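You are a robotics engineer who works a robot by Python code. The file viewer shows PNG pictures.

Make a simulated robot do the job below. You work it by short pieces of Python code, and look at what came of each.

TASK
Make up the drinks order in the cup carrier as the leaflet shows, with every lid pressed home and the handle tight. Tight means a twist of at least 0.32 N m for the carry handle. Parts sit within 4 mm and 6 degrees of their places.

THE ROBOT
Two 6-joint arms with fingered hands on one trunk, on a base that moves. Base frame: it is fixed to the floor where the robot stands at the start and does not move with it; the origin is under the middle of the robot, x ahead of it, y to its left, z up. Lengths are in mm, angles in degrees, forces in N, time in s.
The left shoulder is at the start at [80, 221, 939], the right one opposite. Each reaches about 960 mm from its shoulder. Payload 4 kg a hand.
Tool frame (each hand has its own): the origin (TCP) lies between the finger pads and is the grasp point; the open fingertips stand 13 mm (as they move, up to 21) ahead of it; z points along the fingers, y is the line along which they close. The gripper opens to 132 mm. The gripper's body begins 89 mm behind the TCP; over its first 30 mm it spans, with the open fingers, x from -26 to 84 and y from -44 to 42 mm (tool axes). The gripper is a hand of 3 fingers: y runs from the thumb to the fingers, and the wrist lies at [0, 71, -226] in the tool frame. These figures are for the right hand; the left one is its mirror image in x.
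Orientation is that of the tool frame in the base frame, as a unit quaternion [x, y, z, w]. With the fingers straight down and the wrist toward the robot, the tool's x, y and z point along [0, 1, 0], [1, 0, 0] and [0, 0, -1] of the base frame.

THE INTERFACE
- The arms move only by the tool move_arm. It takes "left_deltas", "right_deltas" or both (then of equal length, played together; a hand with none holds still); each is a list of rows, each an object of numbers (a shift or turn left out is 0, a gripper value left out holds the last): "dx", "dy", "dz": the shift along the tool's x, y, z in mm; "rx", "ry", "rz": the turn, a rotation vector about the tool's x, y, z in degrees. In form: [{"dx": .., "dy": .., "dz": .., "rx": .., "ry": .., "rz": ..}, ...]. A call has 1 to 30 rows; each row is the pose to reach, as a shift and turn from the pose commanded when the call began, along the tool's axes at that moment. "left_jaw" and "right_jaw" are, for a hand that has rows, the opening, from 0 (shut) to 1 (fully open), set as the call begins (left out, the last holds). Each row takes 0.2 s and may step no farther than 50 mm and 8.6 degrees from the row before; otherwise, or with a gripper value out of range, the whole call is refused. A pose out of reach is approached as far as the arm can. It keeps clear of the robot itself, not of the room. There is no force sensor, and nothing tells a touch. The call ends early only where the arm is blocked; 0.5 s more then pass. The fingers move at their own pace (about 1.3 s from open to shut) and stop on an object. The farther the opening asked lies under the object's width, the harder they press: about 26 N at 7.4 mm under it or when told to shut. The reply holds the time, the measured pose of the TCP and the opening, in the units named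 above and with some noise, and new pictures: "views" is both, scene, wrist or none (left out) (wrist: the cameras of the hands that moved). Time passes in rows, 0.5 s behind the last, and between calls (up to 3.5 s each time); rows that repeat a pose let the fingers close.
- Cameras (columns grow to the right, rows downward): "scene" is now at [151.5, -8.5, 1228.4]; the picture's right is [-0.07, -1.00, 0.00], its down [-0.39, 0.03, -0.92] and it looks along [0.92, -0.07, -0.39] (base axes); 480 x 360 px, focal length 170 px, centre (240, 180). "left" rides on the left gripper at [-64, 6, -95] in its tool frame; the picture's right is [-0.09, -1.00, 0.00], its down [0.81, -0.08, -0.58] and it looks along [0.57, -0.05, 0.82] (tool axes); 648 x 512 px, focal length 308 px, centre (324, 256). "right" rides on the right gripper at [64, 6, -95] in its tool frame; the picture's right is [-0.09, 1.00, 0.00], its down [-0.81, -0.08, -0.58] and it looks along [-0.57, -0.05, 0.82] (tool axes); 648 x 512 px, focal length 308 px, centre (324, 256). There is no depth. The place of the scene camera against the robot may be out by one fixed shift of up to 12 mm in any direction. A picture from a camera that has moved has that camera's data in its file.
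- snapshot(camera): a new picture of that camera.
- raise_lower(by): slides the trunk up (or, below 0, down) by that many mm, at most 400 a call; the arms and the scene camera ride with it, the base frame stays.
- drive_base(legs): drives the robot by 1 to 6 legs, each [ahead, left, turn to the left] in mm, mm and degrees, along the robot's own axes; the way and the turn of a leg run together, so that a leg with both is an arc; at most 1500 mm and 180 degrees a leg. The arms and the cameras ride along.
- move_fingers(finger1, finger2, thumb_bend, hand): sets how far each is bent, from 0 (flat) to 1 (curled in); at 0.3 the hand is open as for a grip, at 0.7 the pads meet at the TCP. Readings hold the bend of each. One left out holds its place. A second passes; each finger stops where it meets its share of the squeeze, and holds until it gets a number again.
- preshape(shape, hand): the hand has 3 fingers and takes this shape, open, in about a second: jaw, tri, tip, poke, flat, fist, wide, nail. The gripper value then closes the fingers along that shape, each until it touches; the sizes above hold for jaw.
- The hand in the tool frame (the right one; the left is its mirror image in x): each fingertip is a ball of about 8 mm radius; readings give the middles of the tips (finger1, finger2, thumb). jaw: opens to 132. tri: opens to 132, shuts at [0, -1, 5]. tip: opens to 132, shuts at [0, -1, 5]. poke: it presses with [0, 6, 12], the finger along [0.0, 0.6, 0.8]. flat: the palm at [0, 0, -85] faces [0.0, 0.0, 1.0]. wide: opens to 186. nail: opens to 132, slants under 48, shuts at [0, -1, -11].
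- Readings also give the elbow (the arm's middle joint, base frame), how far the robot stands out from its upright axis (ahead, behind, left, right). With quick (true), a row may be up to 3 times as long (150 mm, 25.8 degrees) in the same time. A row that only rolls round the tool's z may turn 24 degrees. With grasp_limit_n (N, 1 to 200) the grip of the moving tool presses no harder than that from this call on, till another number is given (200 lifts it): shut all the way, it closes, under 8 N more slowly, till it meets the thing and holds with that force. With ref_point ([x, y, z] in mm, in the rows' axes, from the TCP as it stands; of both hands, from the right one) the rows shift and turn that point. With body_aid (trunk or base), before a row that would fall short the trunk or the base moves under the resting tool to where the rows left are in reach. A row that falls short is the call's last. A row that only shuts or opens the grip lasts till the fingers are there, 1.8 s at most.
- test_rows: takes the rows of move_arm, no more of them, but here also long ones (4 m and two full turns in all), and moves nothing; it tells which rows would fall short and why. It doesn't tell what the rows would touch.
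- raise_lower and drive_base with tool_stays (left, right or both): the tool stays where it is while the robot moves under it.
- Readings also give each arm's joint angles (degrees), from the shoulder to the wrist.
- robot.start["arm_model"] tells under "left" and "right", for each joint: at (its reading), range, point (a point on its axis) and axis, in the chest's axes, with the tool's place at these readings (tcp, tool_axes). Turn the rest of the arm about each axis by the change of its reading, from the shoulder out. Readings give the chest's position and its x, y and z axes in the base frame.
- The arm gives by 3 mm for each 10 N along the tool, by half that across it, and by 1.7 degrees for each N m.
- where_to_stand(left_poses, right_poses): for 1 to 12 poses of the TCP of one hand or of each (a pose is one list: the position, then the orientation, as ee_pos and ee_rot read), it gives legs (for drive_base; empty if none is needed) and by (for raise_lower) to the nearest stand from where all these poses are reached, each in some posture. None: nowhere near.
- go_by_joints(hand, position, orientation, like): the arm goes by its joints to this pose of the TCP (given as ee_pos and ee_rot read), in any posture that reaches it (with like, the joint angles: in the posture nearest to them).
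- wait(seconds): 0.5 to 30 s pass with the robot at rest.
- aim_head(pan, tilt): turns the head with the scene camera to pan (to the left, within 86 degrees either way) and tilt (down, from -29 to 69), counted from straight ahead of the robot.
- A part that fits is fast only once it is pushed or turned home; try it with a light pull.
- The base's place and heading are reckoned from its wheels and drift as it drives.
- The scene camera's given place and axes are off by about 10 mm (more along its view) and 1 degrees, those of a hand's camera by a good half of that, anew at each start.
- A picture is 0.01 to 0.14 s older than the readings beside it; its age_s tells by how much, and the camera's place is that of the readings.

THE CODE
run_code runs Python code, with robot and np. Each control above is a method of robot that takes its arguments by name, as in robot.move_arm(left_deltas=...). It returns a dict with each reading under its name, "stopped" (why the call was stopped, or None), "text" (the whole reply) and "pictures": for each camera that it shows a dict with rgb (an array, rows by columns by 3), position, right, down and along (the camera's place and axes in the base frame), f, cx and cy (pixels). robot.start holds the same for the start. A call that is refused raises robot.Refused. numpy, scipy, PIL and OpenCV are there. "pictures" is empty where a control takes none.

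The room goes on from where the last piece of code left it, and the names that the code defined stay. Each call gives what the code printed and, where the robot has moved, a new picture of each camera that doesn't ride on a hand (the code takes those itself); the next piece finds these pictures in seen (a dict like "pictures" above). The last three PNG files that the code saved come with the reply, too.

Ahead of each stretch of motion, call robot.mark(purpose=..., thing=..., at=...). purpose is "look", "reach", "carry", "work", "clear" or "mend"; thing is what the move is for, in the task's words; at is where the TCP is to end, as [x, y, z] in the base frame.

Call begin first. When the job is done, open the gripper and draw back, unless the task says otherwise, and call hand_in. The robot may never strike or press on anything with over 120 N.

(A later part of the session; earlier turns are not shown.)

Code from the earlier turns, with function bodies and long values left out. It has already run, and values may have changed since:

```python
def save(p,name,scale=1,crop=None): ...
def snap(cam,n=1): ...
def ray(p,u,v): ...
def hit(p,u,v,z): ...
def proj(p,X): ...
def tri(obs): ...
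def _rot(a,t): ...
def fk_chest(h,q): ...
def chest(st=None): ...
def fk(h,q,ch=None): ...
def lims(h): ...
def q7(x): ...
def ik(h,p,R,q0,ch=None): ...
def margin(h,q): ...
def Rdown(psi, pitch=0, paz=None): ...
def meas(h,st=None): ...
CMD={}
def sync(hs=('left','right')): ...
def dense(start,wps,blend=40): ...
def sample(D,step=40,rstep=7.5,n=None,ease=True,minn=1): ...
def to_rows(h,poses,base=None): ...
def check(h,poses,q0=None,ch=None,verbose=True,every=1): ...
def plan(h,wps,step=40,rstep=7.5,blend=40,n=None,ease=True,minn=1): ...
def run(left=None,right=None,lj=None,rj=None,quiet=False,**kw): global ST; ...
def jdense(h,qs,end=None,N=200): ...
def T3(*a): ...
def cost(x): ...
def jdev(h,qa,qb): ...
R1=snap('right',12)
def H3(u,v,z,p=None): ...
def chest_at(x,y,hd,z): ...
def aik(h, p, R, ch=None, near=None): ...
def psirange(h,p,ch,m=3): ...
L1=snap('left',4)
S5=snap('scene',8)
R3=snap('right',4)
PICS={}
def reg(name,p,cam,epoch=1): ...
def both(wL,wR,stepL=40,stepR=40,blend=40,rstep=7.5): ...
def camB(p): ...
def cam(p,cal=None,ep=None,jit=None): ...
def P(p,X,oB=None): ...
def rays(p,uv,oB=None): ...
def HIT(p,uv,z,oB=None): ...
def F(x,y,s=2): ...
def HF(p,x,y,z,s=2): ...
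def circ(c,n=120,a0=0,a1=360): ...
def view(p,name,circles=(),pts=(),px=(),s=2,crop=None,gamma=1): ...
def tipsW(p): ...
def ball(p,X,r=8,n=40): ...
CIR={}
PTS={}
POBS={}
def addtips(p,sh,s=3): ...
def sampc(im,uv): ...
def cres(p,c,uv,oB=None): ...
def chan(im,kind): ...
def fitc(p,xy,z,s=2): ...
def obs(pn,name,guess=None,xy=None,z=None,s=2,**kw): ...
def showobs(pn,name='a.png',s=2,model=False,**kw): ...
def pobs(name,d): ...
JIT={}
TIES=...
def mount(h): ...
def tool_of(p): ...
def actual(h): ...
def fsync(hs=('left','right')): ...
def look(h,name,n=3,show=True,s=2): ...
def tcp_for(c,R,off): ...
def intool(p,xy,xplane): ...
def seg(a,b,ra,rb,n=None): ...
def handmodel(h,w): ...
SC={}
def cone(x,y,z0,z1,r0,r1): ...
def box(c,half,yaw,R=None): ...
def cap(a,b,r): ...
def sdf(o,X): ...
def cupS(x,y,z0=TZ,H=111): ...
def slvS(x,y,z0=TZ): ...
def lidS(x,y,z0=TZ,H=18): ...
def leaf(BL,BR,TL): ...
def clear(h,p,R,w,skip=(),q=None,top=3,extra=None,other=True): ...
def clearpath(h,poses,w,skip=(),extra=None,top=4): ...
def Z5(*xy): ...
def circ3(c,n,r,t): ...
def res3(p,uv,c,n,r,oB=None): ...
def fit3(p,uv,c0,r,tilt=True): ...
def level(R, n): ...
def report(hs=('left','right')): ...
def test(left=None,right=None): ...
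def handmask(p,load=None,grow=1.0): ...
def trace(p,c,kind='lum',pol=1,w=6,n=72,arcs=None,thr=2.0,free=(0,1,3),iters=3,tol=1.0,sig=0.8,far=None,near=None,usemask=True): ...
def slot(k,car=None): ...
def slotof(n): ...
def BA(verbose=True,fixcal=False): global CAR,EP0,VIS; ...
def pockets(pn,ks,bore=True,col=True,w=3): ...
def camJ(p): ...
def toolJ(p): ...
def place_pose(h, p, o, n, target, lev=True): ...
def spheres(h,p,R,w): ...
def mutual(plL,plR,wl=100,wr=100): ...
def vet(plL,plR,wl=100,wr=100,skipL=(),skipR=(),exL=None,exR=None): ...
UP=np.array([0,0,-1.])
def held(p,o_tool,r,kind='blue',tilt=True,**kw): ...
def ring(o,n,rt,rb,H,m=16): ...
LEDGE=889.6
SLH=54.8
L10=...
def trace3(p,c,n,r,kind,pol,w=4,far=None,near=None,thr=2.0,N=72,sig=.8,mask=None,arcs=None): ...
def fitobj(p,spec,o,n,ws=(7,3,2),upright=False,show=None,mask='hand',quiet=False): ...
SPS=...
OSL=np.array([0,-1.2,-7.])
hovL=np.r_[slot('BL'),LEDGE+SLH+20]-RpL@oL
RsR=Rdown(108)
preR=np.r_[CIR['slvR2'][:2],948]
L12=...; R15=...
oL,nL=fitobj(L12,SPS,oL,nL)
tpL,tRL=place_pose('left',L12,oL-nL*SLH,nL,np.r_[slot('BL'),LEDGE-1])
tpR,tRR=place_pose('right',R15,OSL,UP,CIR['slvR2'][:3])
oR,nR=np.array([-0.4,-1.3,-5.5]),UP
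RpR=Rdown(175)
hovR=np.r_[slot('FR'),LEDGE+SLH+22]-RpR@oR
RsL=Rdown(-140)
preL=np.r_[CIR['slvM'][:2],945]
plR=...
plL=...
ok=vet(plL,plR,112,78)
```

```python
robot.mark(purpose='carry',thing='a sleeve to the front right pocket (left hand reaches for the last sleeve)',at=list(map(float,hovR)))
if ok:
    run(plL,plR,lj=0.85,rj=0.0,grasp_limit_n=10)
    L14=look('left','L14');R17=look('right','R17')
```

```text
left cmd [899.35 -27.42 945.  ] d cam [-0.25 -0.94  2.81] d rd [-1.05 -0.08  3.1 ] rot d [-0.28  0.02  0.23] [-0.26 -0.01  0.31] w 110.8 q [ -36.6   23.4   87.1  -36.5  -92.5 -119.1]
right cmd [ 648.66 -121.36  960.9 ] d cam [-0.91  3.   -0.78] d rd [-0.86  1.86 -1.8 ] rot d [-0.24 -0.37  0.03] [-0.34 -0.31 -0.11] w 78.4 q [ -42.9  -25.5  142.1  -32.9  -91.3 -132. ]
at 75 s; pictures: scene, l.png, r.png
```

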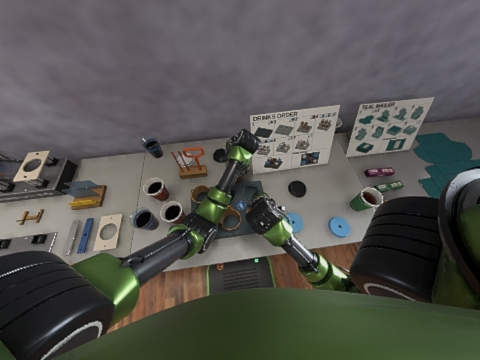

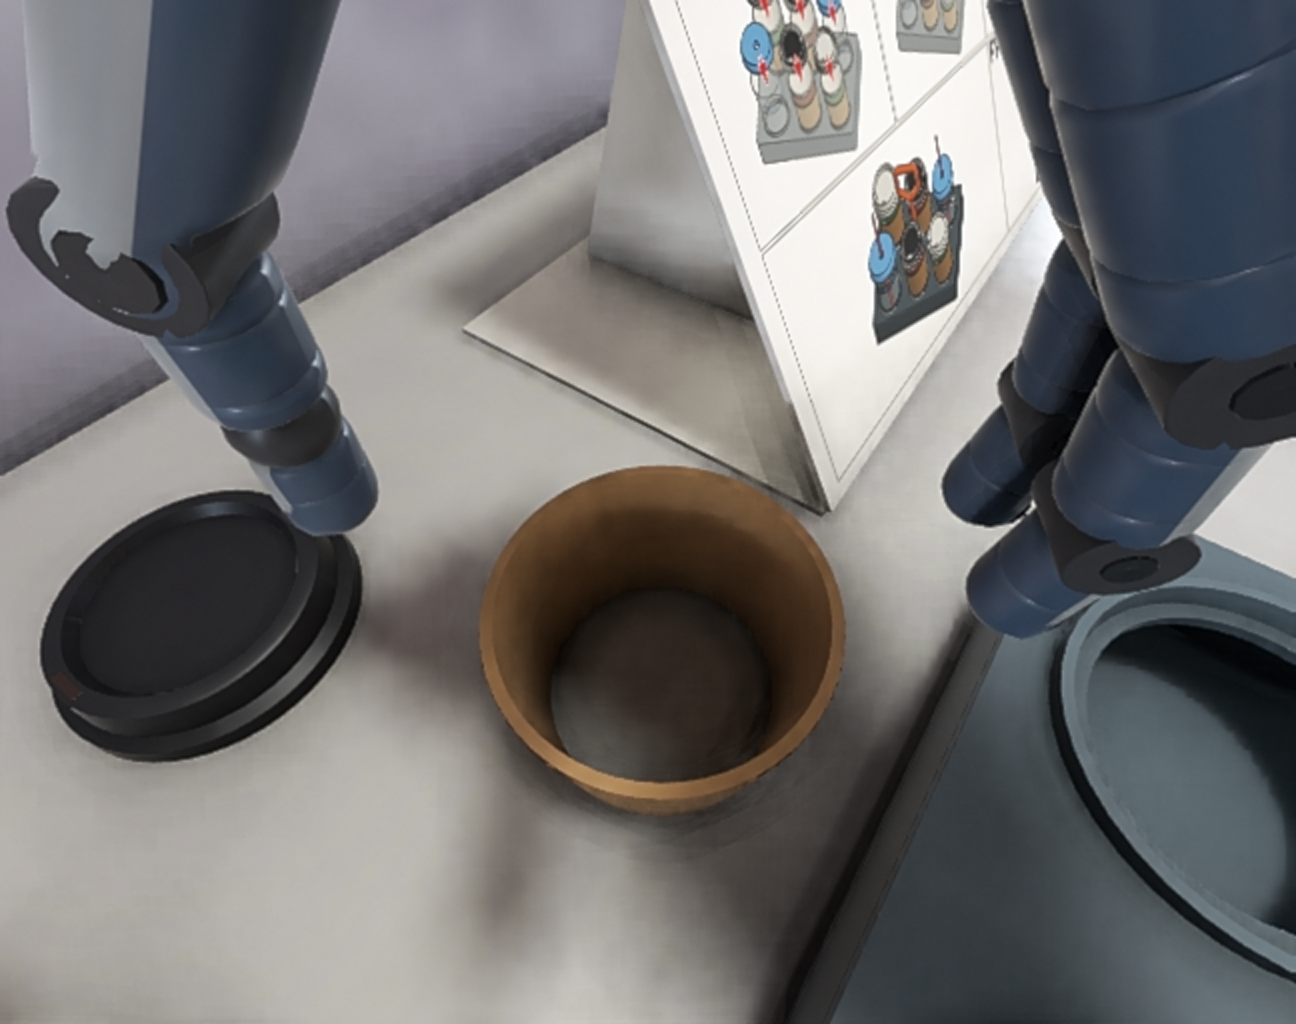

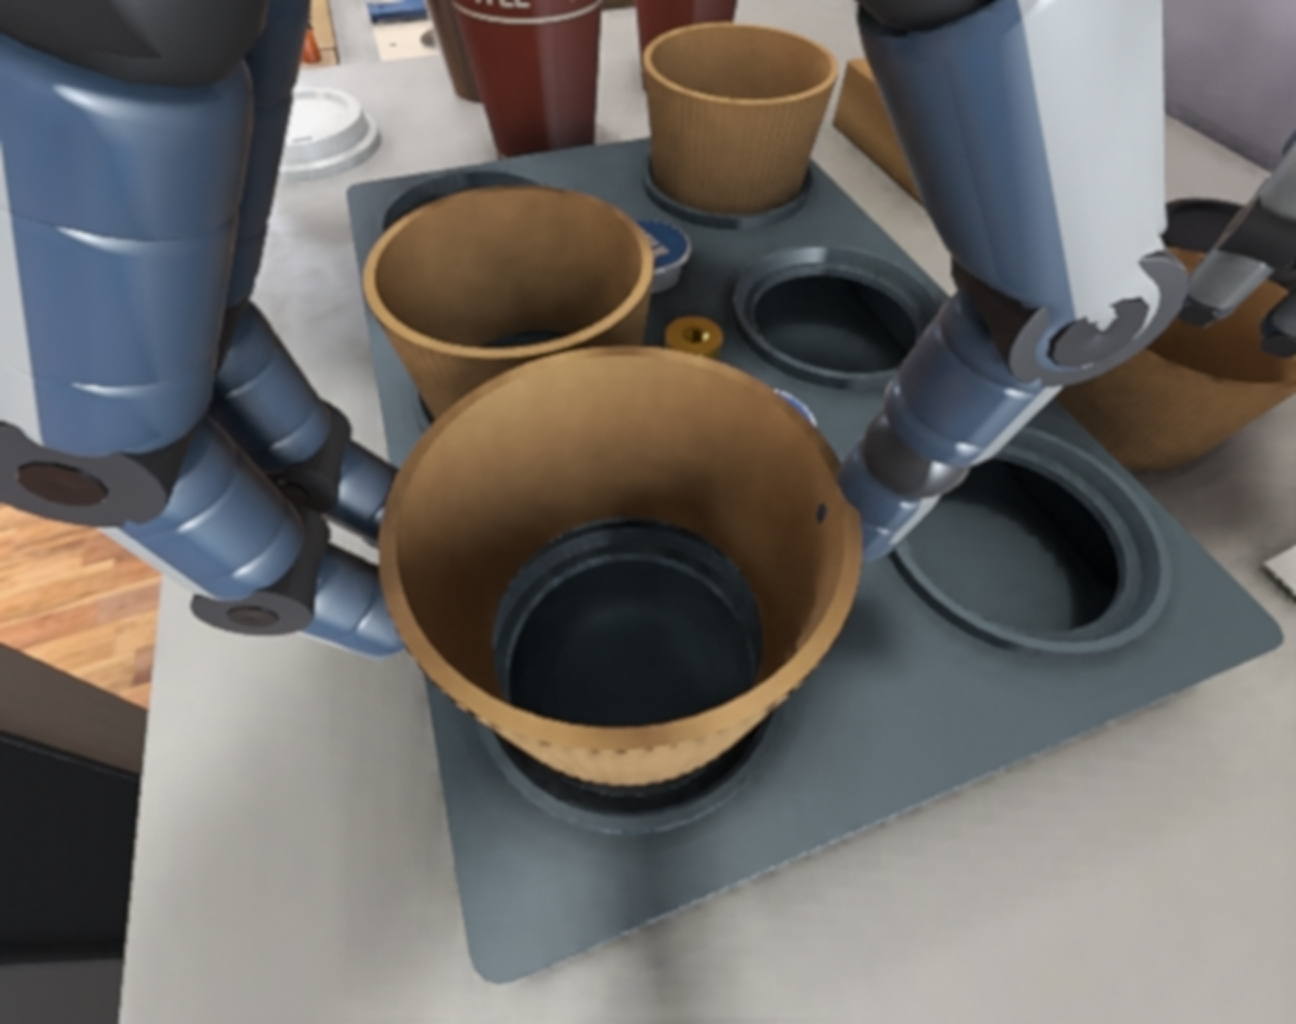

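```python
oR,nR=fitobj(R17,SPS,oR,nR);handmask(R17,ring(oR,nR,44,37,55,40)*[1,1,1,1.5]);handmask(L14)
obs('L14','slvM',kind='brown',w=6,far=120);obs('L14','blA',kind='lin',pol=-1,w=3,near=70);pockets('L14',['BR'],bore=False)
pockets('R17',['BR','BM']);obs('R17','nut',kind='brown',w=3,far=80)
BA(verbose=['slvM','nut']);print(JIT['L14'],JIT['R17'])
oR,nR=fitobj(R17,SPS,oR,nR)
tpR,tRR=place_pose('right',R17,oR-nR*SLH,nR,np.r_[slot('FR'),LEDGE-1.5]);print(tpR-CMD['right'][0])
tpL,tRL=place_pose('left',L14,OSL*[1,-1,1],UP,CIR['slvM'][:3]);print(tpL-CMD['left'][0])
plL,plR=both([(tpL+[0,0,30],tRL),(tpL,tRL)],[(tpR+[0,0,13],tRR),(tpR,tRR)],15,7,5)
robot.mark(purpose='carry',thing='a sleeve into the front right pocket',at=list(map(float,tpR)))
if np.abs(tpR-CMD['right'][0])[:2].max()<5 and vet(plL,plR,112,78,skipL=['slvM']):
    run(plL,plR);L15=look('left','L15');R18=look('right','R18')
    fitobj(R18,SPS,oR,nR);print(slot('FR'),LEDGE+SLH);fitobj(L15,SPS,OSL,UP,upright=True)
```

```text
R17 centre [ 648.09 -119.56  966.35] tilt [-0.79  0.11] in tool [ 1.19 -0.49 -6.23] [   0.29    0.71 -100.  ] pts [14, 32, 12] med 0.19
L14 slvM [899.36 -29.22 904.62  44.09] 48
L14 blA [1021.56   60.88  851.14   47.17] 28
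L14 colBR [ 781.04 -102.64  896.67   43.79] 21
R17 boreBR [ 779.81 -100.58  886.94   35.29] 21
R17 colBR [ 779.82 -100.62  896.67   43.79] 21
R17 boreBM [762.89  13.06 886.94  35.29] 26
R17 colBM [762.71  12.98 896.67  43.79] 20
R17 nut [697.95   5.18 898.1   11.86] 32
left [ 0.67 -4.87 -0.55 -0.44  0.79  0.73] sd [0.54 0.67 0.97 0.08 0.09 0.07]
right [-3.83  1.11 -4.64  0.59 -1.01  0.55] sd [0.52 0.67 0.99 0.06 0.07 0.07]
car [697.69   2.12   8.61 131.75 114.84] [0.49 0.38 0.07 0.26 0.21]
nut [697.69   2.15 899.52  11.07] [0.49 0.39 1.25 0.41]
slvM [898.68 -28.03 904.44  44.01] [0.65 0.52 1.19 0.18]
worst px [(('C', 'L2', 'slvM'), 1.43), (('P', 'L1', 'hdb'), 1.38), (('P', 'L3', 'hdb'), 1.11), (('P', 'R7', 'bFLt'), 1.01), (('P', 'L1', 'st2b'), 1.0), (('P', 'L1', 'bFLb'), 0.93)]
[ 0.23 -0.83 -0.37  0.06  0.01 -0.01] [-0.23 -0.61  0.12  0.05 -0.03 -0.05]
R17 centre [ 648.1  -119.93  966.39] tilt [-0.81  0.1 ] in tool [ 1.56 -0.53 -6.26] [   0.31    0.73 -100.  ] pts [14, 32, 12] med 0.20
[  1.36  -0.79 -22.98]
[  1.03   0.22 -50.13]
left rows 5 worst err 0.0 min margin 24.4
left clearance [(6.1, 'carrier', 'fingerT', 4), (24.4, 'colBR', 'fingerT', 4), (38.7, 'blA', 'thumbT', 4), (54.8, 'colBM', 'fingerT', 4)]
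right rows 5 worst err 0.0 min margin 5.6
right clearance [(28.1, 'colFR', 'thumbT', 4), (34.5, 'carrier', 'thumbT', 4), (47.9, 'colBR', 'thumbT', 4), (49.6, 'sFM', 'fingerT', 3)]
between arms (np.float64(47.3), 3)
left cmd [900.37 -27.2  894.87] d cam [-0.23 -0.76  2.27] d rd [-0.07  1.2   3.33] rot d [-0.45 -0.4   0.33] [-0.33 -0.41  0.3 ] w 110.8 q [ -36.5   22.    80.6  -36.8  -85.9 -114.3]
right cmd [ 650.02 -122.14  937.92] d cam [-0.24  1.53  0.55] d rd [0.38 1.14 0.28] rot d [-0.36 -0.29 -0.06] [-0.37 -0.28  0.06] w 77.6 q [ -41.3  -26.2  138.9  -31.5  -87.8 -131.2]
R18 centre [ 650.16 -122.42  947.17] tilt [0.2  0.59] in tool [ 1.8  -0.46 -8.7 ] [  -0.62    0.71 -100.  ] pts [21, 28, 12] med 0.30
[ 649.75 -121.29] 944.4
L15 centre [898.89 -28.53 904.67] tilt [0. 0.] in tool [-0.31  1.3  -7.54] [   0.8    -0.36 -100.  ] pts [51, 32, 12] med 0.33
at 76 s; pictures: scene, l.png, r.png
```

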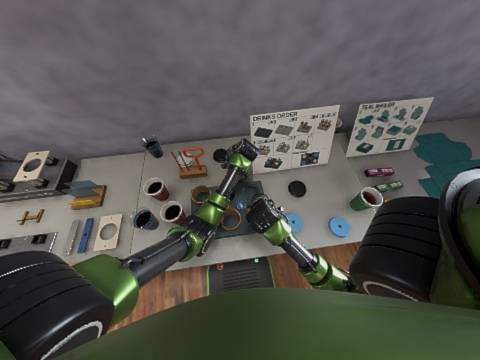

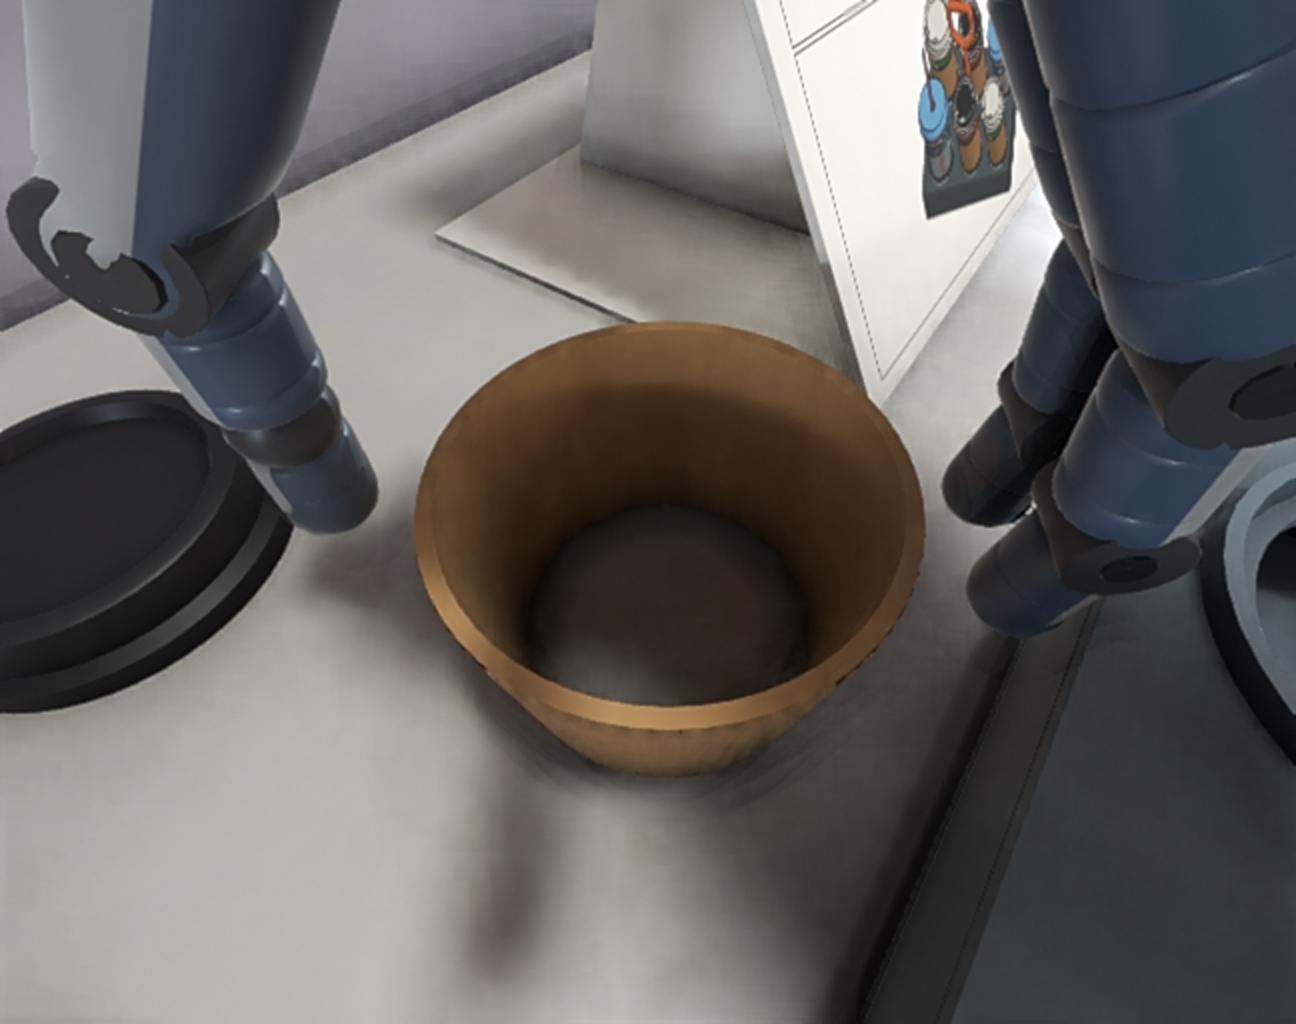

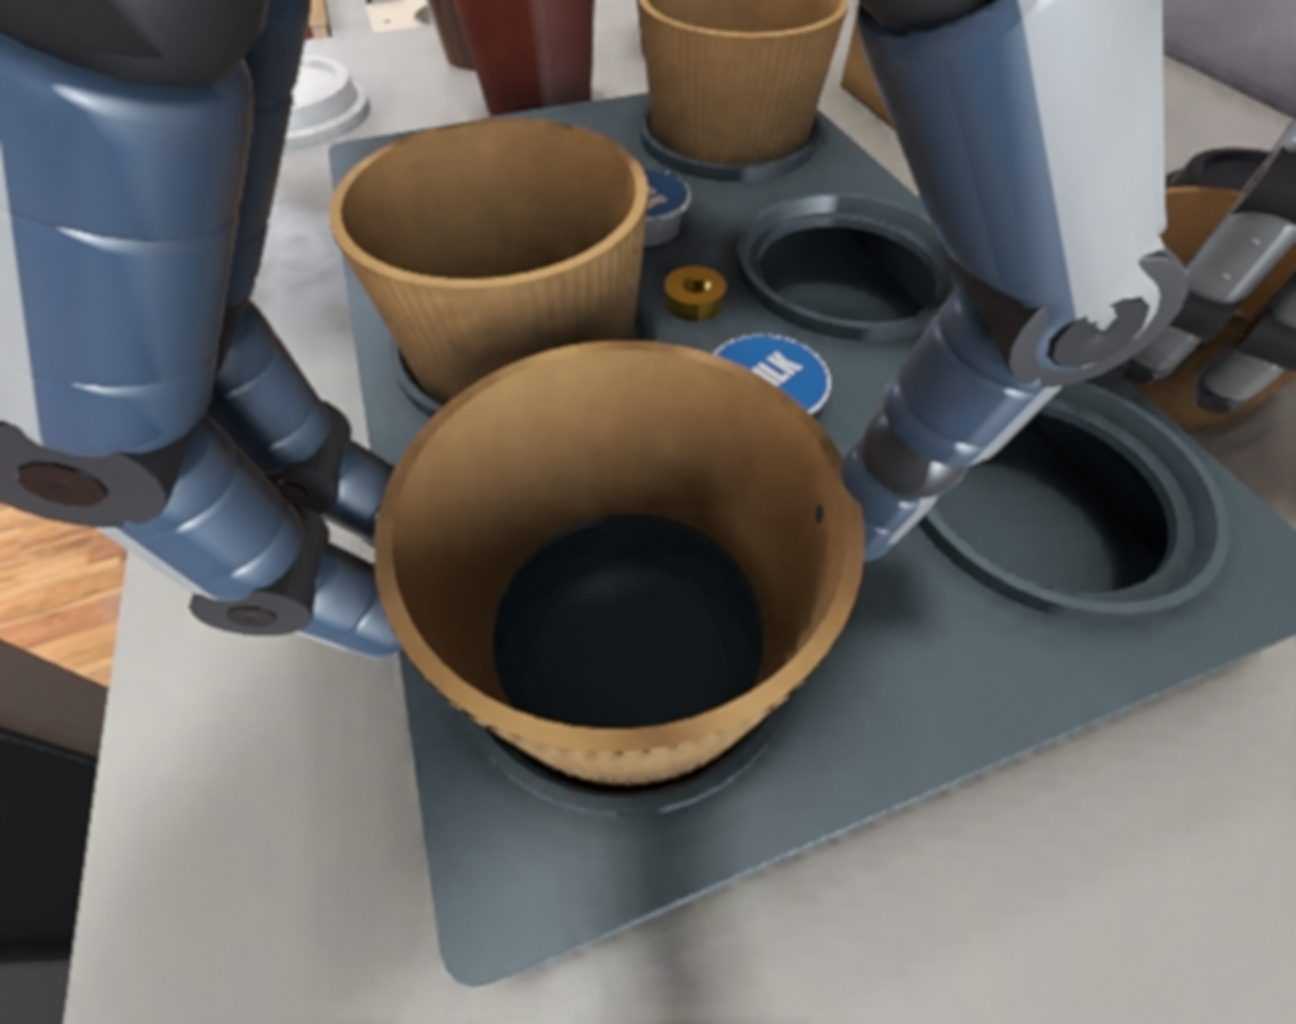

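```python
pobs('leafTL',dict(L1=(593,36),R1=(1229,905,2.4)));pobs('leafBL',dict(L1=(733,372),R1=(1172,261,2.4),L14=(832,508),L12=(762,228),L7=(651,170)))
pobs('leafBR',dict(R16=(498,297)))
pobs('lf2BL',dict(R15=(850,413),R16=(879,347),R3=(845,414),R1=(160,404,2.4)))
POBS.pop(('R1','lf2BL'))
obs('R3','grnB',xy=[(755,133),(700,107),(650,116),(720,152),(660,149)],z=961,kind='lin',pol=1,w=2,arcs=[(200,60)])
obs('R3','grnA',xy=[(885,705),(990,603),(1130,668),(1230,820),(1120,933),(960,860)],z=961,kind='lin',pol=1,w=4,far=100)
obs('R2','grnA',xy=[(634,143),(700,117),(759,146),(695,170)],kind='lin',pol=1,w=3,near=80)
obs('L1','redA',xy=[(221,720),(370,588),(443,640),(280,778),(380,738)],z=961,kind='lin',pol=1,w=3,near=90)
TIES.append(([(k,2) for k in ['grnA','grnB','redA','redB']],.1));TIES.append(([(k,3) for k in ['grnA','grnB','redA','redB']],.15))
for pn,xy in [('R15',[(624,178),(645,192),(680,196),(710,188),(721,176)]),('R16',[(625,90),(650,103),(690,106),(720,100),(734,88)])]: print(pn,fitc(PICS[pn],xy,849.8))
BA(verbose=['leafTL','leafBL','leafBR','lf2BL','grnA','grnB','redA'])
o,d=rays(L1,F(940,8));print('L1 ray to leaflet2 TL');o2,d2=rays(S5,np.array([1080/3,311/3]))
def tri2(lst):
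    A=np.zeros((3,3));b=np.zeros(3)
    for p,uv in lst:
        o,d=rays(p,uv,camJ(p));d=d[0]/np.linalg.norm(d[0]);M=np.eye(3)-np.outer(d,d);A+=M;b+=M@o
    X=np.linalg.solve(A,b);return X,[np.round(P(p,X,camJ(p))[0]-uv,1) for p,uv in lst]
print(tri2([(L1,F(940,8)),(S5,np.array([1080/3,311/3]))]), tri2([(L1,F(593,36)),(S5,np.array([751/3,346/3]))]))
view(R1,'a.png',s=4,crop=(380,100,648,400));view(R3,'b.png',s=5,crop=(280,0,500,230),circles=[CIR['grnB']])
```

```text
R3 grnB [1186.86 -562.11  961.     48.09] 41
R3 grnA [ 730.57 -618.06  961.     44.89] 38
R2 grnA [ 733.59 -614.75  961.     44.23] 32
L1 redA [661.4  236.75 961.    44.65] 36
R15 [1180.01 -561.93  849.8    31.33]
R16 [1187.37 -558.8   849.8    32.68]
left [ 0.69 -4.98 -0.43 -0.43  0.78  0.73] sd [0.53 0.66 0.97 0.07 0.09 0.07]
right [-3.74  1.06 -4.44  0.61 -1.01  0.56] sd [0.52 0.66 0.99 0.06 0.07 0.07]
car [697.66   2.17   8.6  131.77 114.85] [0.49 0.38 0.07 0.25 0.2 ]
grnA [ 729.52 -615.82  962.9    44.43] [0.69 0.8  1.31 0.24]
grnB [1179.78 -563.7   962.91   44.49] [2.88 1.18 1.32 0.3 ]
redA [660.44 236.7  962.9   44.4 ] [1.01 0.67 1.32 0.27]
leafBL [ 898.66 -116.62  856.65] [0.9  0.85 1.41]
leafBR [ 969.29 -530.38  856.59] [1.32 0.73 1.5 ]
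leafTL [1046.26  -91.1  1116.7 ] [2.35 1.33 1.46]
lf2BL [1054.74 -689.87  791.08] [6.72 2.23 5.96]
worst px [(('C', 'L2', 'slvM'), 1.41), (('P', 'L1', 'hdb'), 1.39), (('P', 'L3', 'hdb'), 1.12), (('P', 'R2', 'fTL'), 1.06), (('P', 'R7', 'bFLt'), 1.02), (('P', 'L1', 'st2b'), 1.01)]
L1 ray to leaflet2 TL
(array([1200.92, -657.66, 1056.78]), [array([0.6, 0.2]), array([0.2, 0.2])]) (array([1046.95,  -92.34, 1115.93]), [array([-0.5, -0.2]), array([-0.2, -0.1])])
at 76 s; pictures: a.png, b.png
```

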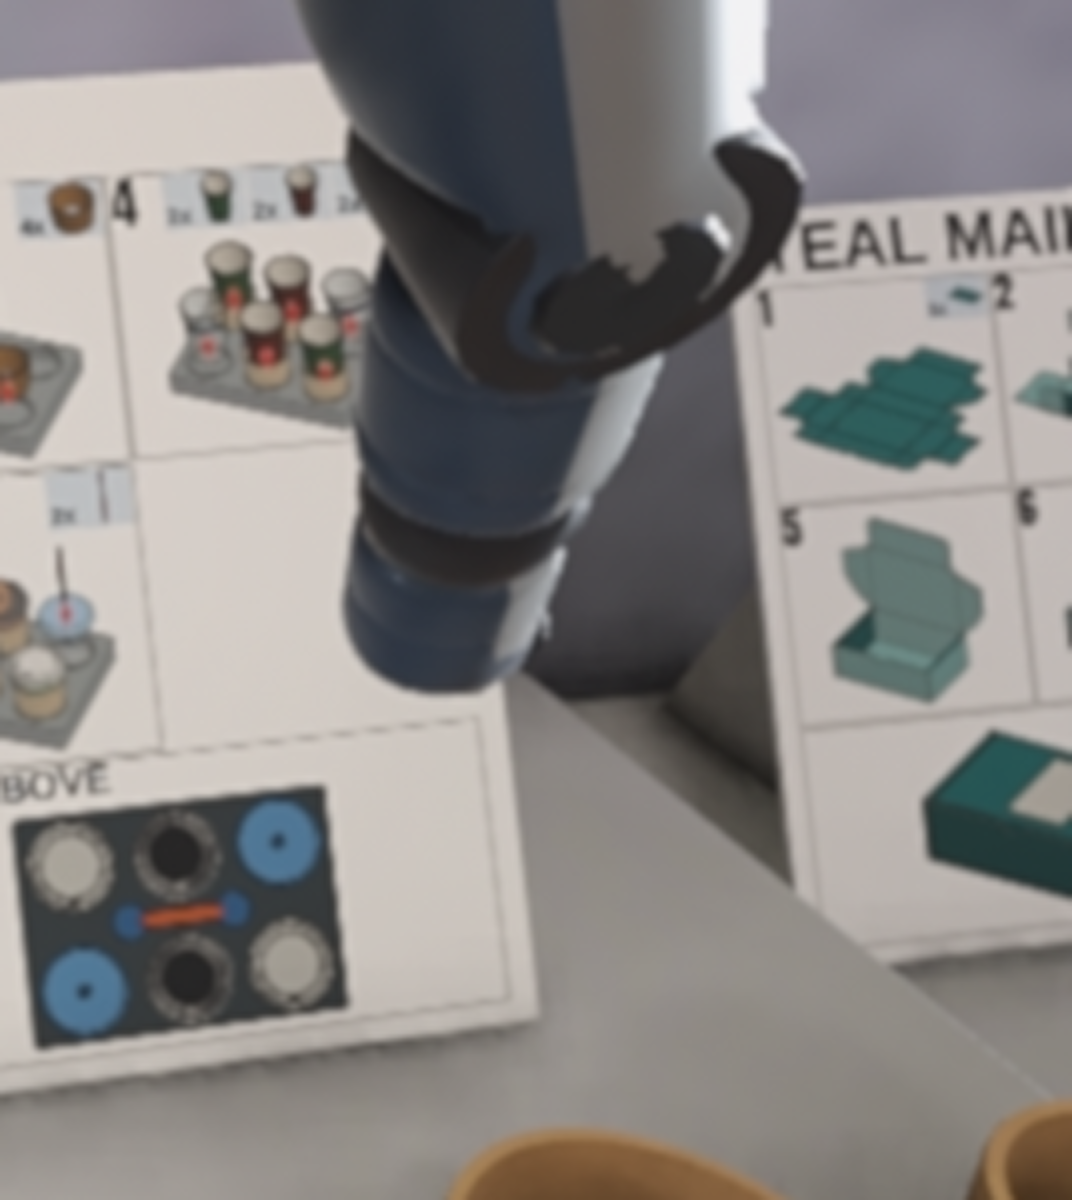

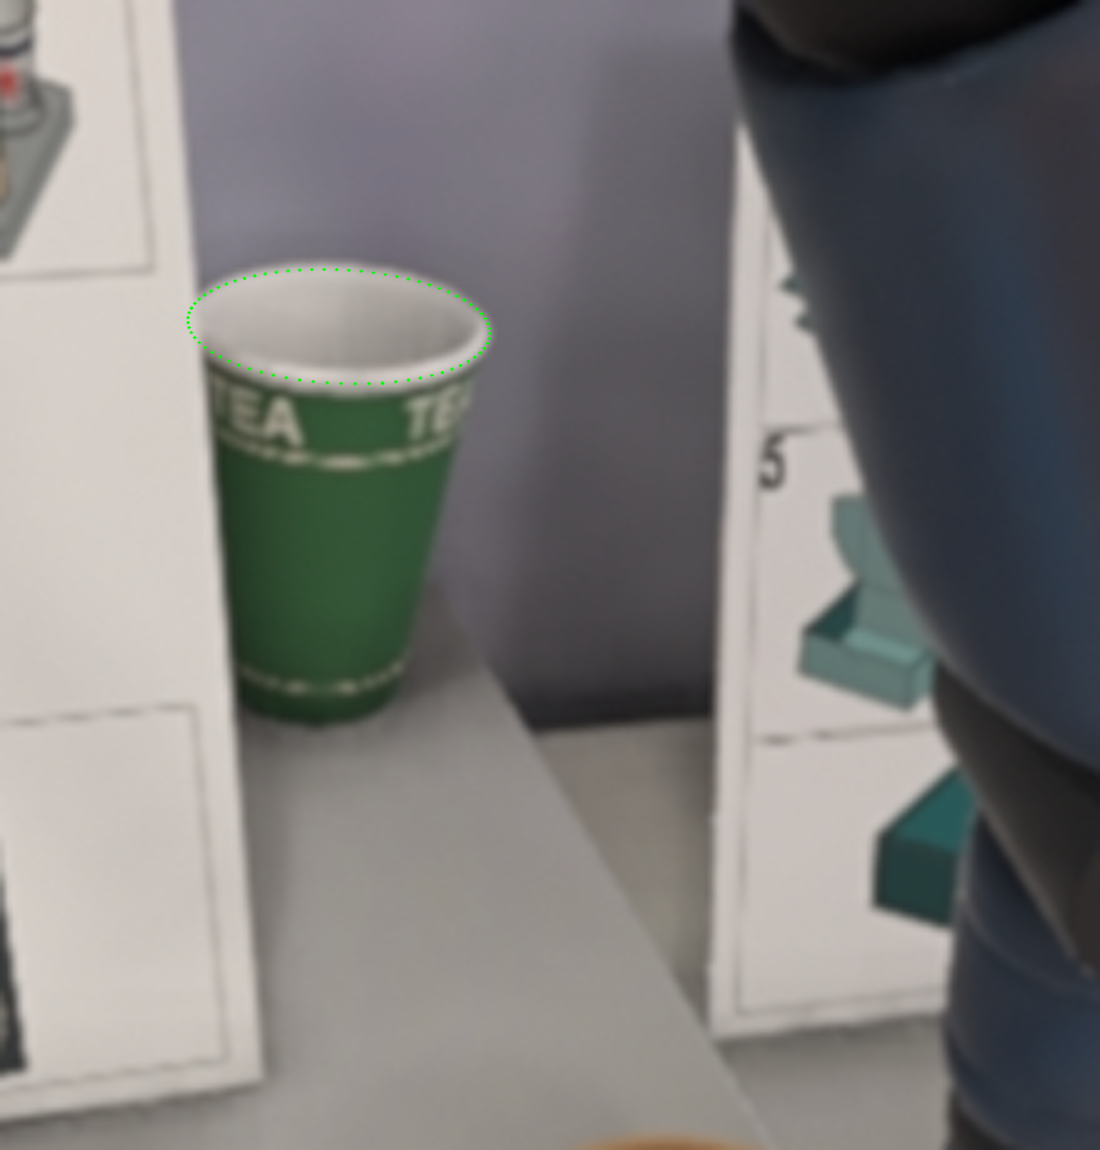

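```python
SC['sFR']=slvS(*slot('FR'),LEDGE);SC.pop('slvM')
SC['leaf1']=leaf(PTS['leafBL'],PTS['leafBR'],PTS['leafTL']);SC['leaf2']=leaf((1055,-690,791),(1125,-1104,791),(1201,-658,1057))
SC['grnB']=cupS(1178,-563,849.8,115);SC['grnA']=cupS(729.5,-616,849.8,115);SC['redA']=cupS(660.5,237,849.8,115);SC['redB']=cupS(773,337,849.8,115)
oL,nL=np.array([-0.5,2.0,-8]),UP
RpL=Rdown(-160);hovL=np.r_[slot('BM'),LEDGE+SLH+20]-RpL@oL
plL=[CMD['left']]*5+plan('left',[(CMD['left'][0]+[0,0,85],Rdown(-143)),(hovL+[8,-2,22],RpL),(hovL,RpL)],step=26,blend=25)
stR=np.array([1152,-432,1165.])
plR=[CMD['right']]+plan('right',[(CMD['right'][0]+[0,0,55],Rdown(175,2,40)),((880,-320,1125),Rdown(156,8,-10)),((1020,-390,1170),Rdown(154,4,-10)),(stR,Rdown(153))],step=45,blend=40)
clearpath('left',plL[7:],78,('table',),ring(oL,nL,44,38,55))
ok=vet(plL,plR,78,112)
```

```text
left clearance [(12.9, 'colBM', 'load', 8), (19.4, 'carrier', 'load', 8), (29.3, 'sBL', 'load', 8), (31.5, 'creamL', 'load', 8)]
left rows 16 worst err 0.0 min margin 20.4
left clearance [(19.2, 'carrier', 'fingerT', 0), (33.0, 'sFM', 'fingerT', 15), (36.0, 'colBR', 'fingerM', 0), (45.8, 'creamR', 'fingerT', 15)]
right rows 18 worst err 8.9 min margin 0.0
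right clearance [(9.8, 'sFR', 'fingerT', 0), (33.0, 'colFR', 'thumbT', 0), (34.2, 'carrier', 'thumbT', 0), (34.5, 'leaf1', 'fingerT', 17)]
between arms (np.float64(47.4), 0)
right hand would fall short: row 4, 5, 6, 7, 8, 9 (row 4: joint 3 at its end (1 is at the shoulder); short by 31.0 mm and 2.0 degrees; another posture of the arm reaches the last pose; with body_aid the robot looks for a place from which the rows are in reach)
left fingertips at the last pose, as now bent (base frame): [[700.0, 2.0, 954.0], [708.0, -21.0, 954.0], [825.0, 35.0, 956.0]]
right fingertips at the last pose, as now bent (base frame): [[1104.0, -421.0, 1160.0], [1115.0, -400.0, 1160.0], [1193.0, -454.0, 1161.0]]
at 76 s; pictures: scene
```

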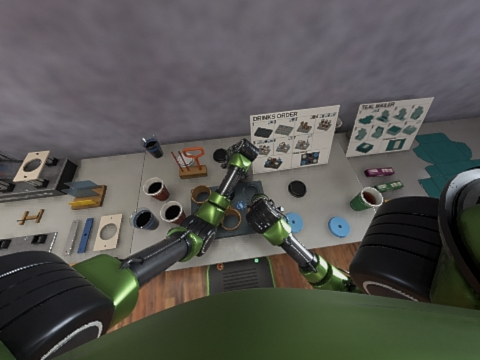

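```python
plR=[CMD['right']]+plan('right',[(CMD['right'][0]+[0,0,42],Rdown(175)),((770,-230,990),Rdown(163,3,0)),((900,-330,1120),Rdown(156,8,-10)),((1020,-390,1170),Rdown(154,4,-10)),(stR,Rdown(153))],step=45,blend=22)
ok=vet(plL,plR,78,112)
robot.mark(purpose='carry',thing='the last sleeve to the back middle pocket (right hand reaches toward the far tea cup)',at=list(map(float,hovL)))
if ok:
    run(plL,plR,lj=0.0,rj=0.85,grasp_limit_n=10)
    L16=look('left','L16');R19=look('right','R19')
```

```text
left rows 16 worst err 0.0 min margin 20.4
left clearance [(19.2, 'carrier', 'fingerT', 0), (33.0, 'sFM', 'fingerT', 15), (36.0, 'colBR', 'fingerM', 0), (45.8, 'creamR', 'fingerT', 15)]
right rows 18 worst err 0.0 min margin 2.6
right clearance [(9.8, 'sFR', 'fingerT', 0), (33.0, 'colFR', 'thumbT', 0), (34.2, 'carrier', 'thumbT', 0), (34.5, 'leaf1', 'fingerT', 17)]
between arms (np.float64(46.2), 1)
left cmd [764.85  12.24 956.4 ] d cam [-0.98 -2.89  1.64] d rd [-1.05 -1.14  3.9 ] rot d [-0.3  -0.28  0.48] [-0.39 -0.15  0.46] w 76.3 q [ -39.4    0.8  119.5  -30.1  -91.9 -137.3]
right cmd [1152. -432. 1165.] d cam [-1.61  1.53  0.52] d rd [-2.5  0.7 -0.6] rot d [-0.18  0.03 -0.14] [-0.06  0.1  -0.07] w 112.8 q [  20.4   56.6   65.    -9.9  -82.6 -167. ]
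at 82 s; pictures: scene, l.png, r.png
```

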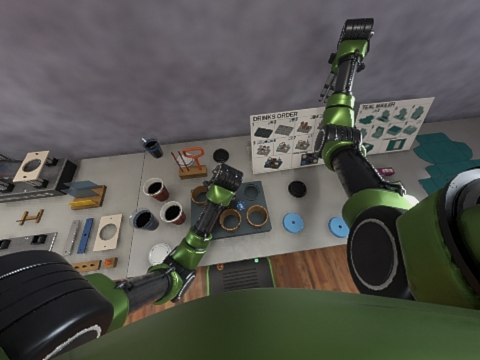

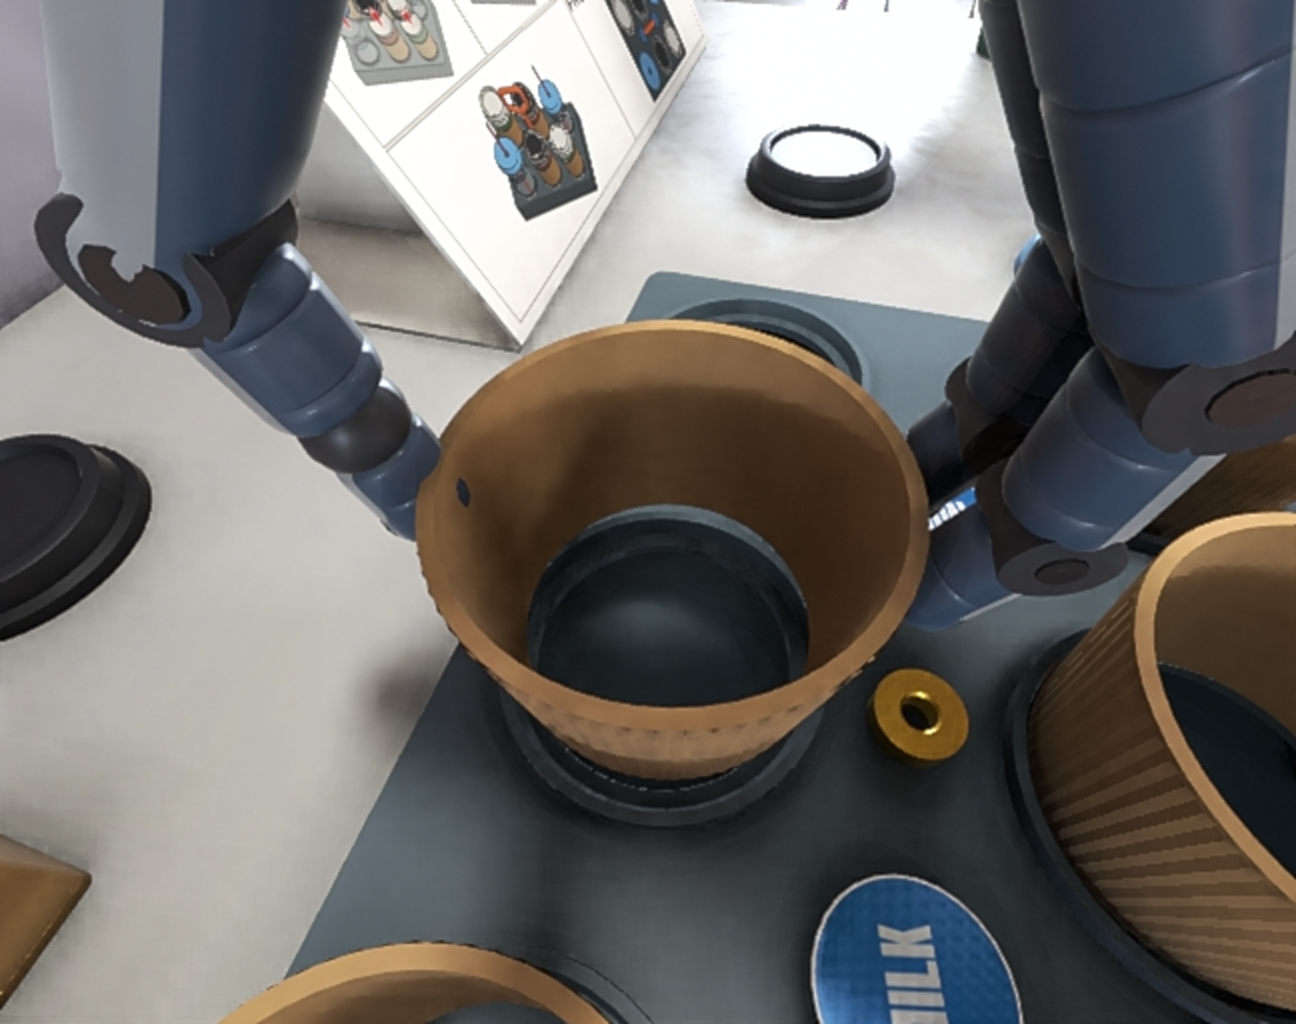

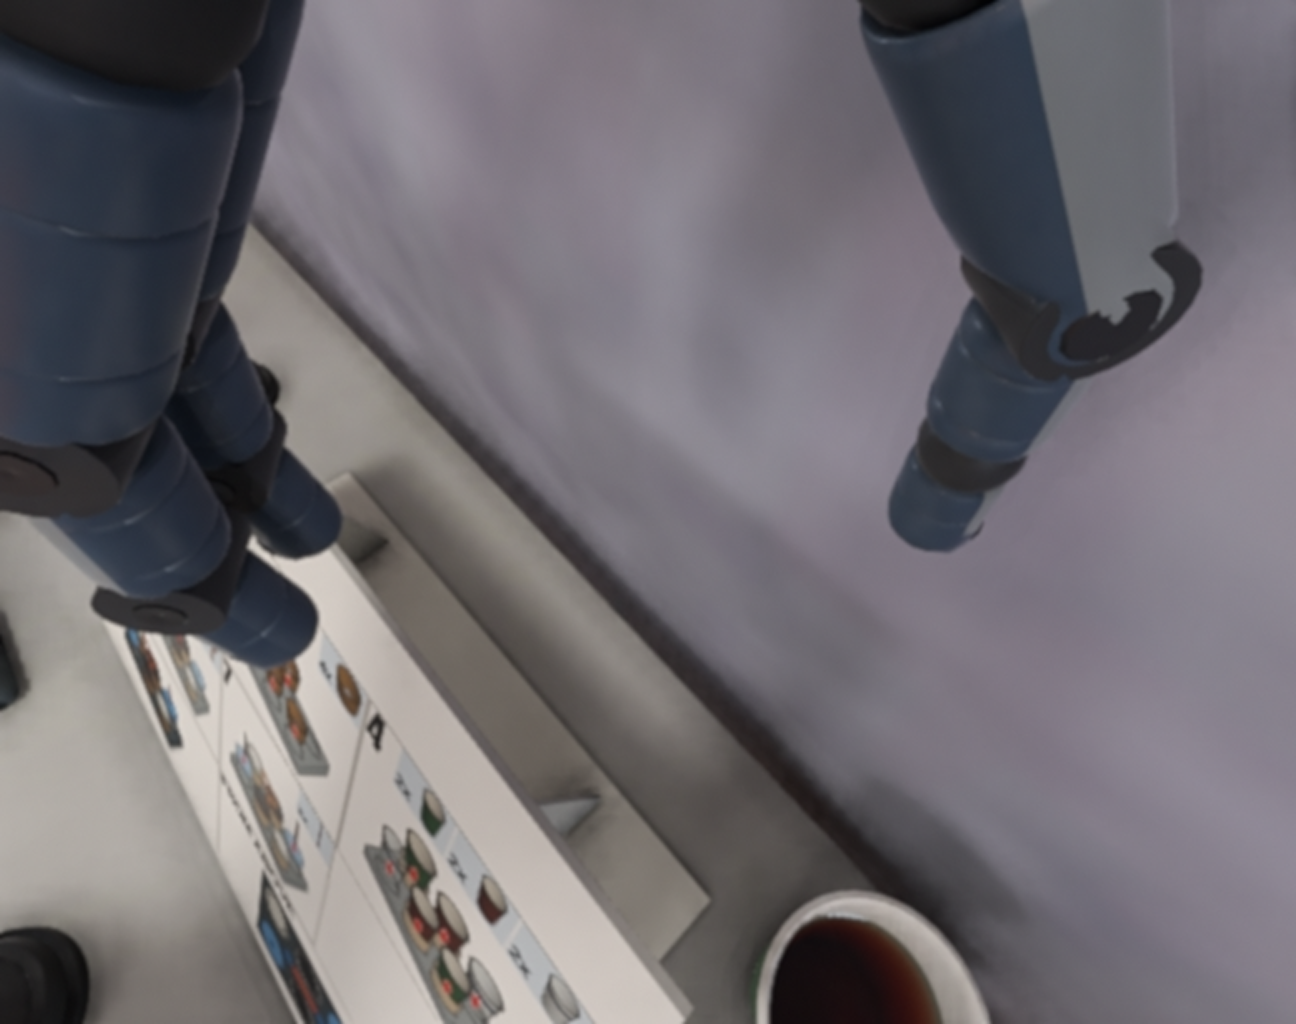

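```python
oL,nL=fitobj(L16,SPS,oL,nL);handmask(L16,ring(oL,nL,44,37,55,40)*[1,1,1,1.5]);handmask(R19)
obs('L16','nut',kind='brown',w=4,far=90);obs('L16','creamLw',kind='blue',w=5);obs('L16','blB',kind='lin',pol=-1,w=3,near=80);obs('L16','blA',kind='lin',pol=-1,w=3,near=70)
obs('L16','nuthole',xy=[(900,713),(919,693),(940,714),(920,734)],z=899.5,kind='lin',pol=0,w=1.5);TIES.append(([('nut',2),('nuthole',2)],.1))
pobs('leafBL',dict(L16=(521,343)))
obs('R19','grnB',xy=[(757,1000),(780,925),(850,890),(930,930),(985,1010)],kind='lin',pol=1,w=3,far=100)
BA(verbose=['nut','nuthole','grnB']);print(JIT['L16'],JIT['R19'])
print('leaf TR',HF(R19,690,1010,1117),'table back edge',HF(R19,250,222,849.8),HF(R19,860,868,849.8))
oL,nL=fitobj(L16,SPS,oL,nL)
tpL,tRL=place_pose('left',L16,oL-nL*SLH,nL,np.r_[slot('BM'),LEDGE-1]);print(tpL-CMD['left'][0])
plL=plan('left',[(tpL+[0,0,13],tRL),(tpL,tRL)],step=7,blend=5)
robot.mark(purpose='carry',thing='the last sleeve into the back middle pocket',at=list(map(float,tpL)))
if np.abs(tpL-CMD['left'][0])[:2].max()<5:
    run(plL);L17=look('left','L17')
    fitobj(L17,SPS,oL,nL);print(slot('BM'),LEDGE+SLH)
```

```text
L16 centre [761.21   9.82 966.39] tilt [-0.5   0.15] in tool [-1.32  2.31 -8.36] [   0.12    0.45 -100.  ] pts [30, 32, 12] med 0.15
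L16 nut [698.53   1.24 899.34  11.6 ] 33
L16 creamLw [689.88  56.28 904.13  18.02] 41
L16 blB [ 814.94 -340.65  851.13   46.7 ] 32
L16 blA [1019.05   60.47  851.12   46.82] 22
L16 nuthole [698.59   1.48 899.5    4.23] 64
R19 grnB [1175.27 -561.52  962.91   44.75] 16
left [ 0.22 -5.03 -1.04 -0.42  0.83  0.72] sd [0.51 0.66 0.95 0.07 0.08 0.07]
right [-3.53  0.99 -4.9   0.64 -1.01  0.52] sd [0.49 0.66 0.97 0.06 0.07 0.06]
car [697.31   1.87   8.64 131.76 114.84] [0.45 0.36 0.07 0.25 0.2 ]
grnB [1175.49 -562.27  963.75   44.4 ] [1.01 0.83 1.23 0.26]
nut [697.31   1.89 898.66  11.71] [0.45 0.36 1.15 0.15]
nuthole [697.31   1.88 898.6    4.3 ] [0.45 0.36 1.15 0.09]
worst px [(('C', 'L2', 'slvM'), 1.42), (('P', 'L1', 'hdb'), 1.38), (('P', 'L3', 'hdb'), 1.11), (('P', 'R7', 'bFLt'), 1.08), (('P', 'R2', 'fTL'), 1.02), (('P', 'L1', 'st2b'), 1.0)]
[ 0.19 -0.6  -1.24 -0.    0.03  0.03] [-0.23 -0.04 -0.14  0.01 -0.02 -0.01]
leaf TR [1119.   -503.31 1117.  ] table back edge [1111.3  352.6  849.8] [1242.49 -533.24  849.8 ]
L16 centre [760.68  10.02 966.84] tilt [-0.52  0.12] in tool [-1.69  2.73 -8.81] [   0.15    0.51 -100.  ] pts [30, 32, 12] med 0.16
[  1.98   0.58 -24.13]
left cmd [766.83  12.82 932.27] d cam [-1.11 -0.97  4.65] d rd [-0.33 -1.02  5.93] rot d [-0.29 -0.18  0.3 ] [-0.41 -0.2   0.37] w 76.3 q [ -38.8    0.   116.5  -29.5  -88.8 -136.1]
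L17 centre [763.15  11.82 945.65] tilt [ 0.29 -0.83] in tool [-0.86  2.48 -8.72] [  1.62   0.76 -99.98] pts [24, 32, 12] med 0.34
[762.44  11.77] 944.4
at 83 s; pictures: scene, l.png
```

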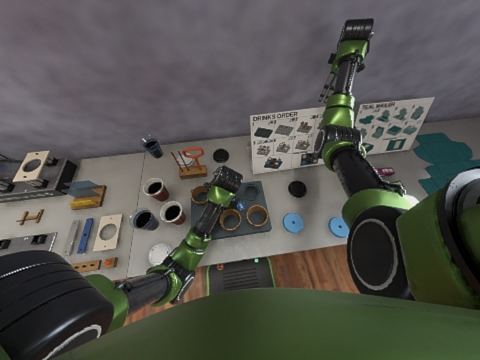

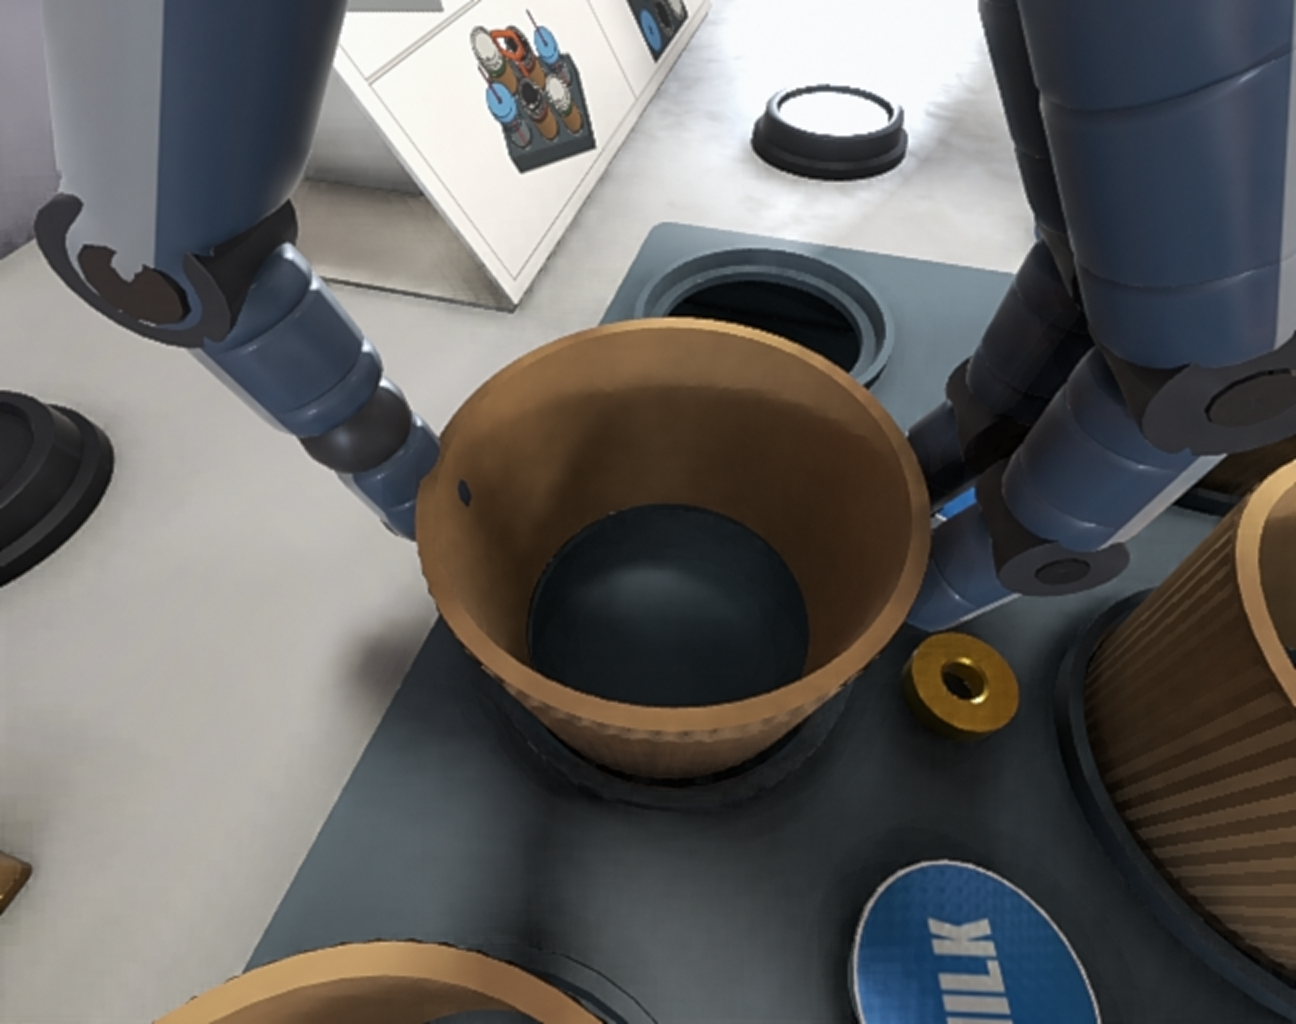

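```python
SC['sBM']=slvS(*slot('BM'),LEDGE)
UU=np.array([np.cos(np.radians(8.6)),np.sin(np.radians(8.6)),0]);VV=np.array([-UU[1],UU[0],0])
SC['wall']=box(UU*1252+[0,0,1000],(100,2000,1000),8.6)
print(fitc(L10,[(421,155),(600,75),(737,145),(580,225),(480,208)],965),fitc(L10,[(545,445),(600,471),(660,457),(677,435)],849.8))
stL=np.array([1013,415,1015.])+VV*140
plL=[CMD['left']]+plan('left',[(CMD['left'][0]+[0,0,60],CMD['left'][1]),((765,270,1035),Rdown(-145,3,10)),((900,490,1035),Rdown(-137)),(stL,Rdown(-133))],step=45,blend=30)
ok=vet(plL,None,112,112)
```

```text
[1027.64  422.36  965.     43.42] [1034.19  422.13  849.8    31.21]
left rows 18 worst err 0.0 min margin 3.1
left clearance [(5.0, 'sBM', 'fingerT', 0), (18.0, 'sFM', 'fingerT', 0), (20.8, 'creamR', 'fingerT', 0), (27.9, 'colBM', 'fingerT', 0)]
between arms (np.float64(211.6), 2)
at 83 s; pictures: scene
```

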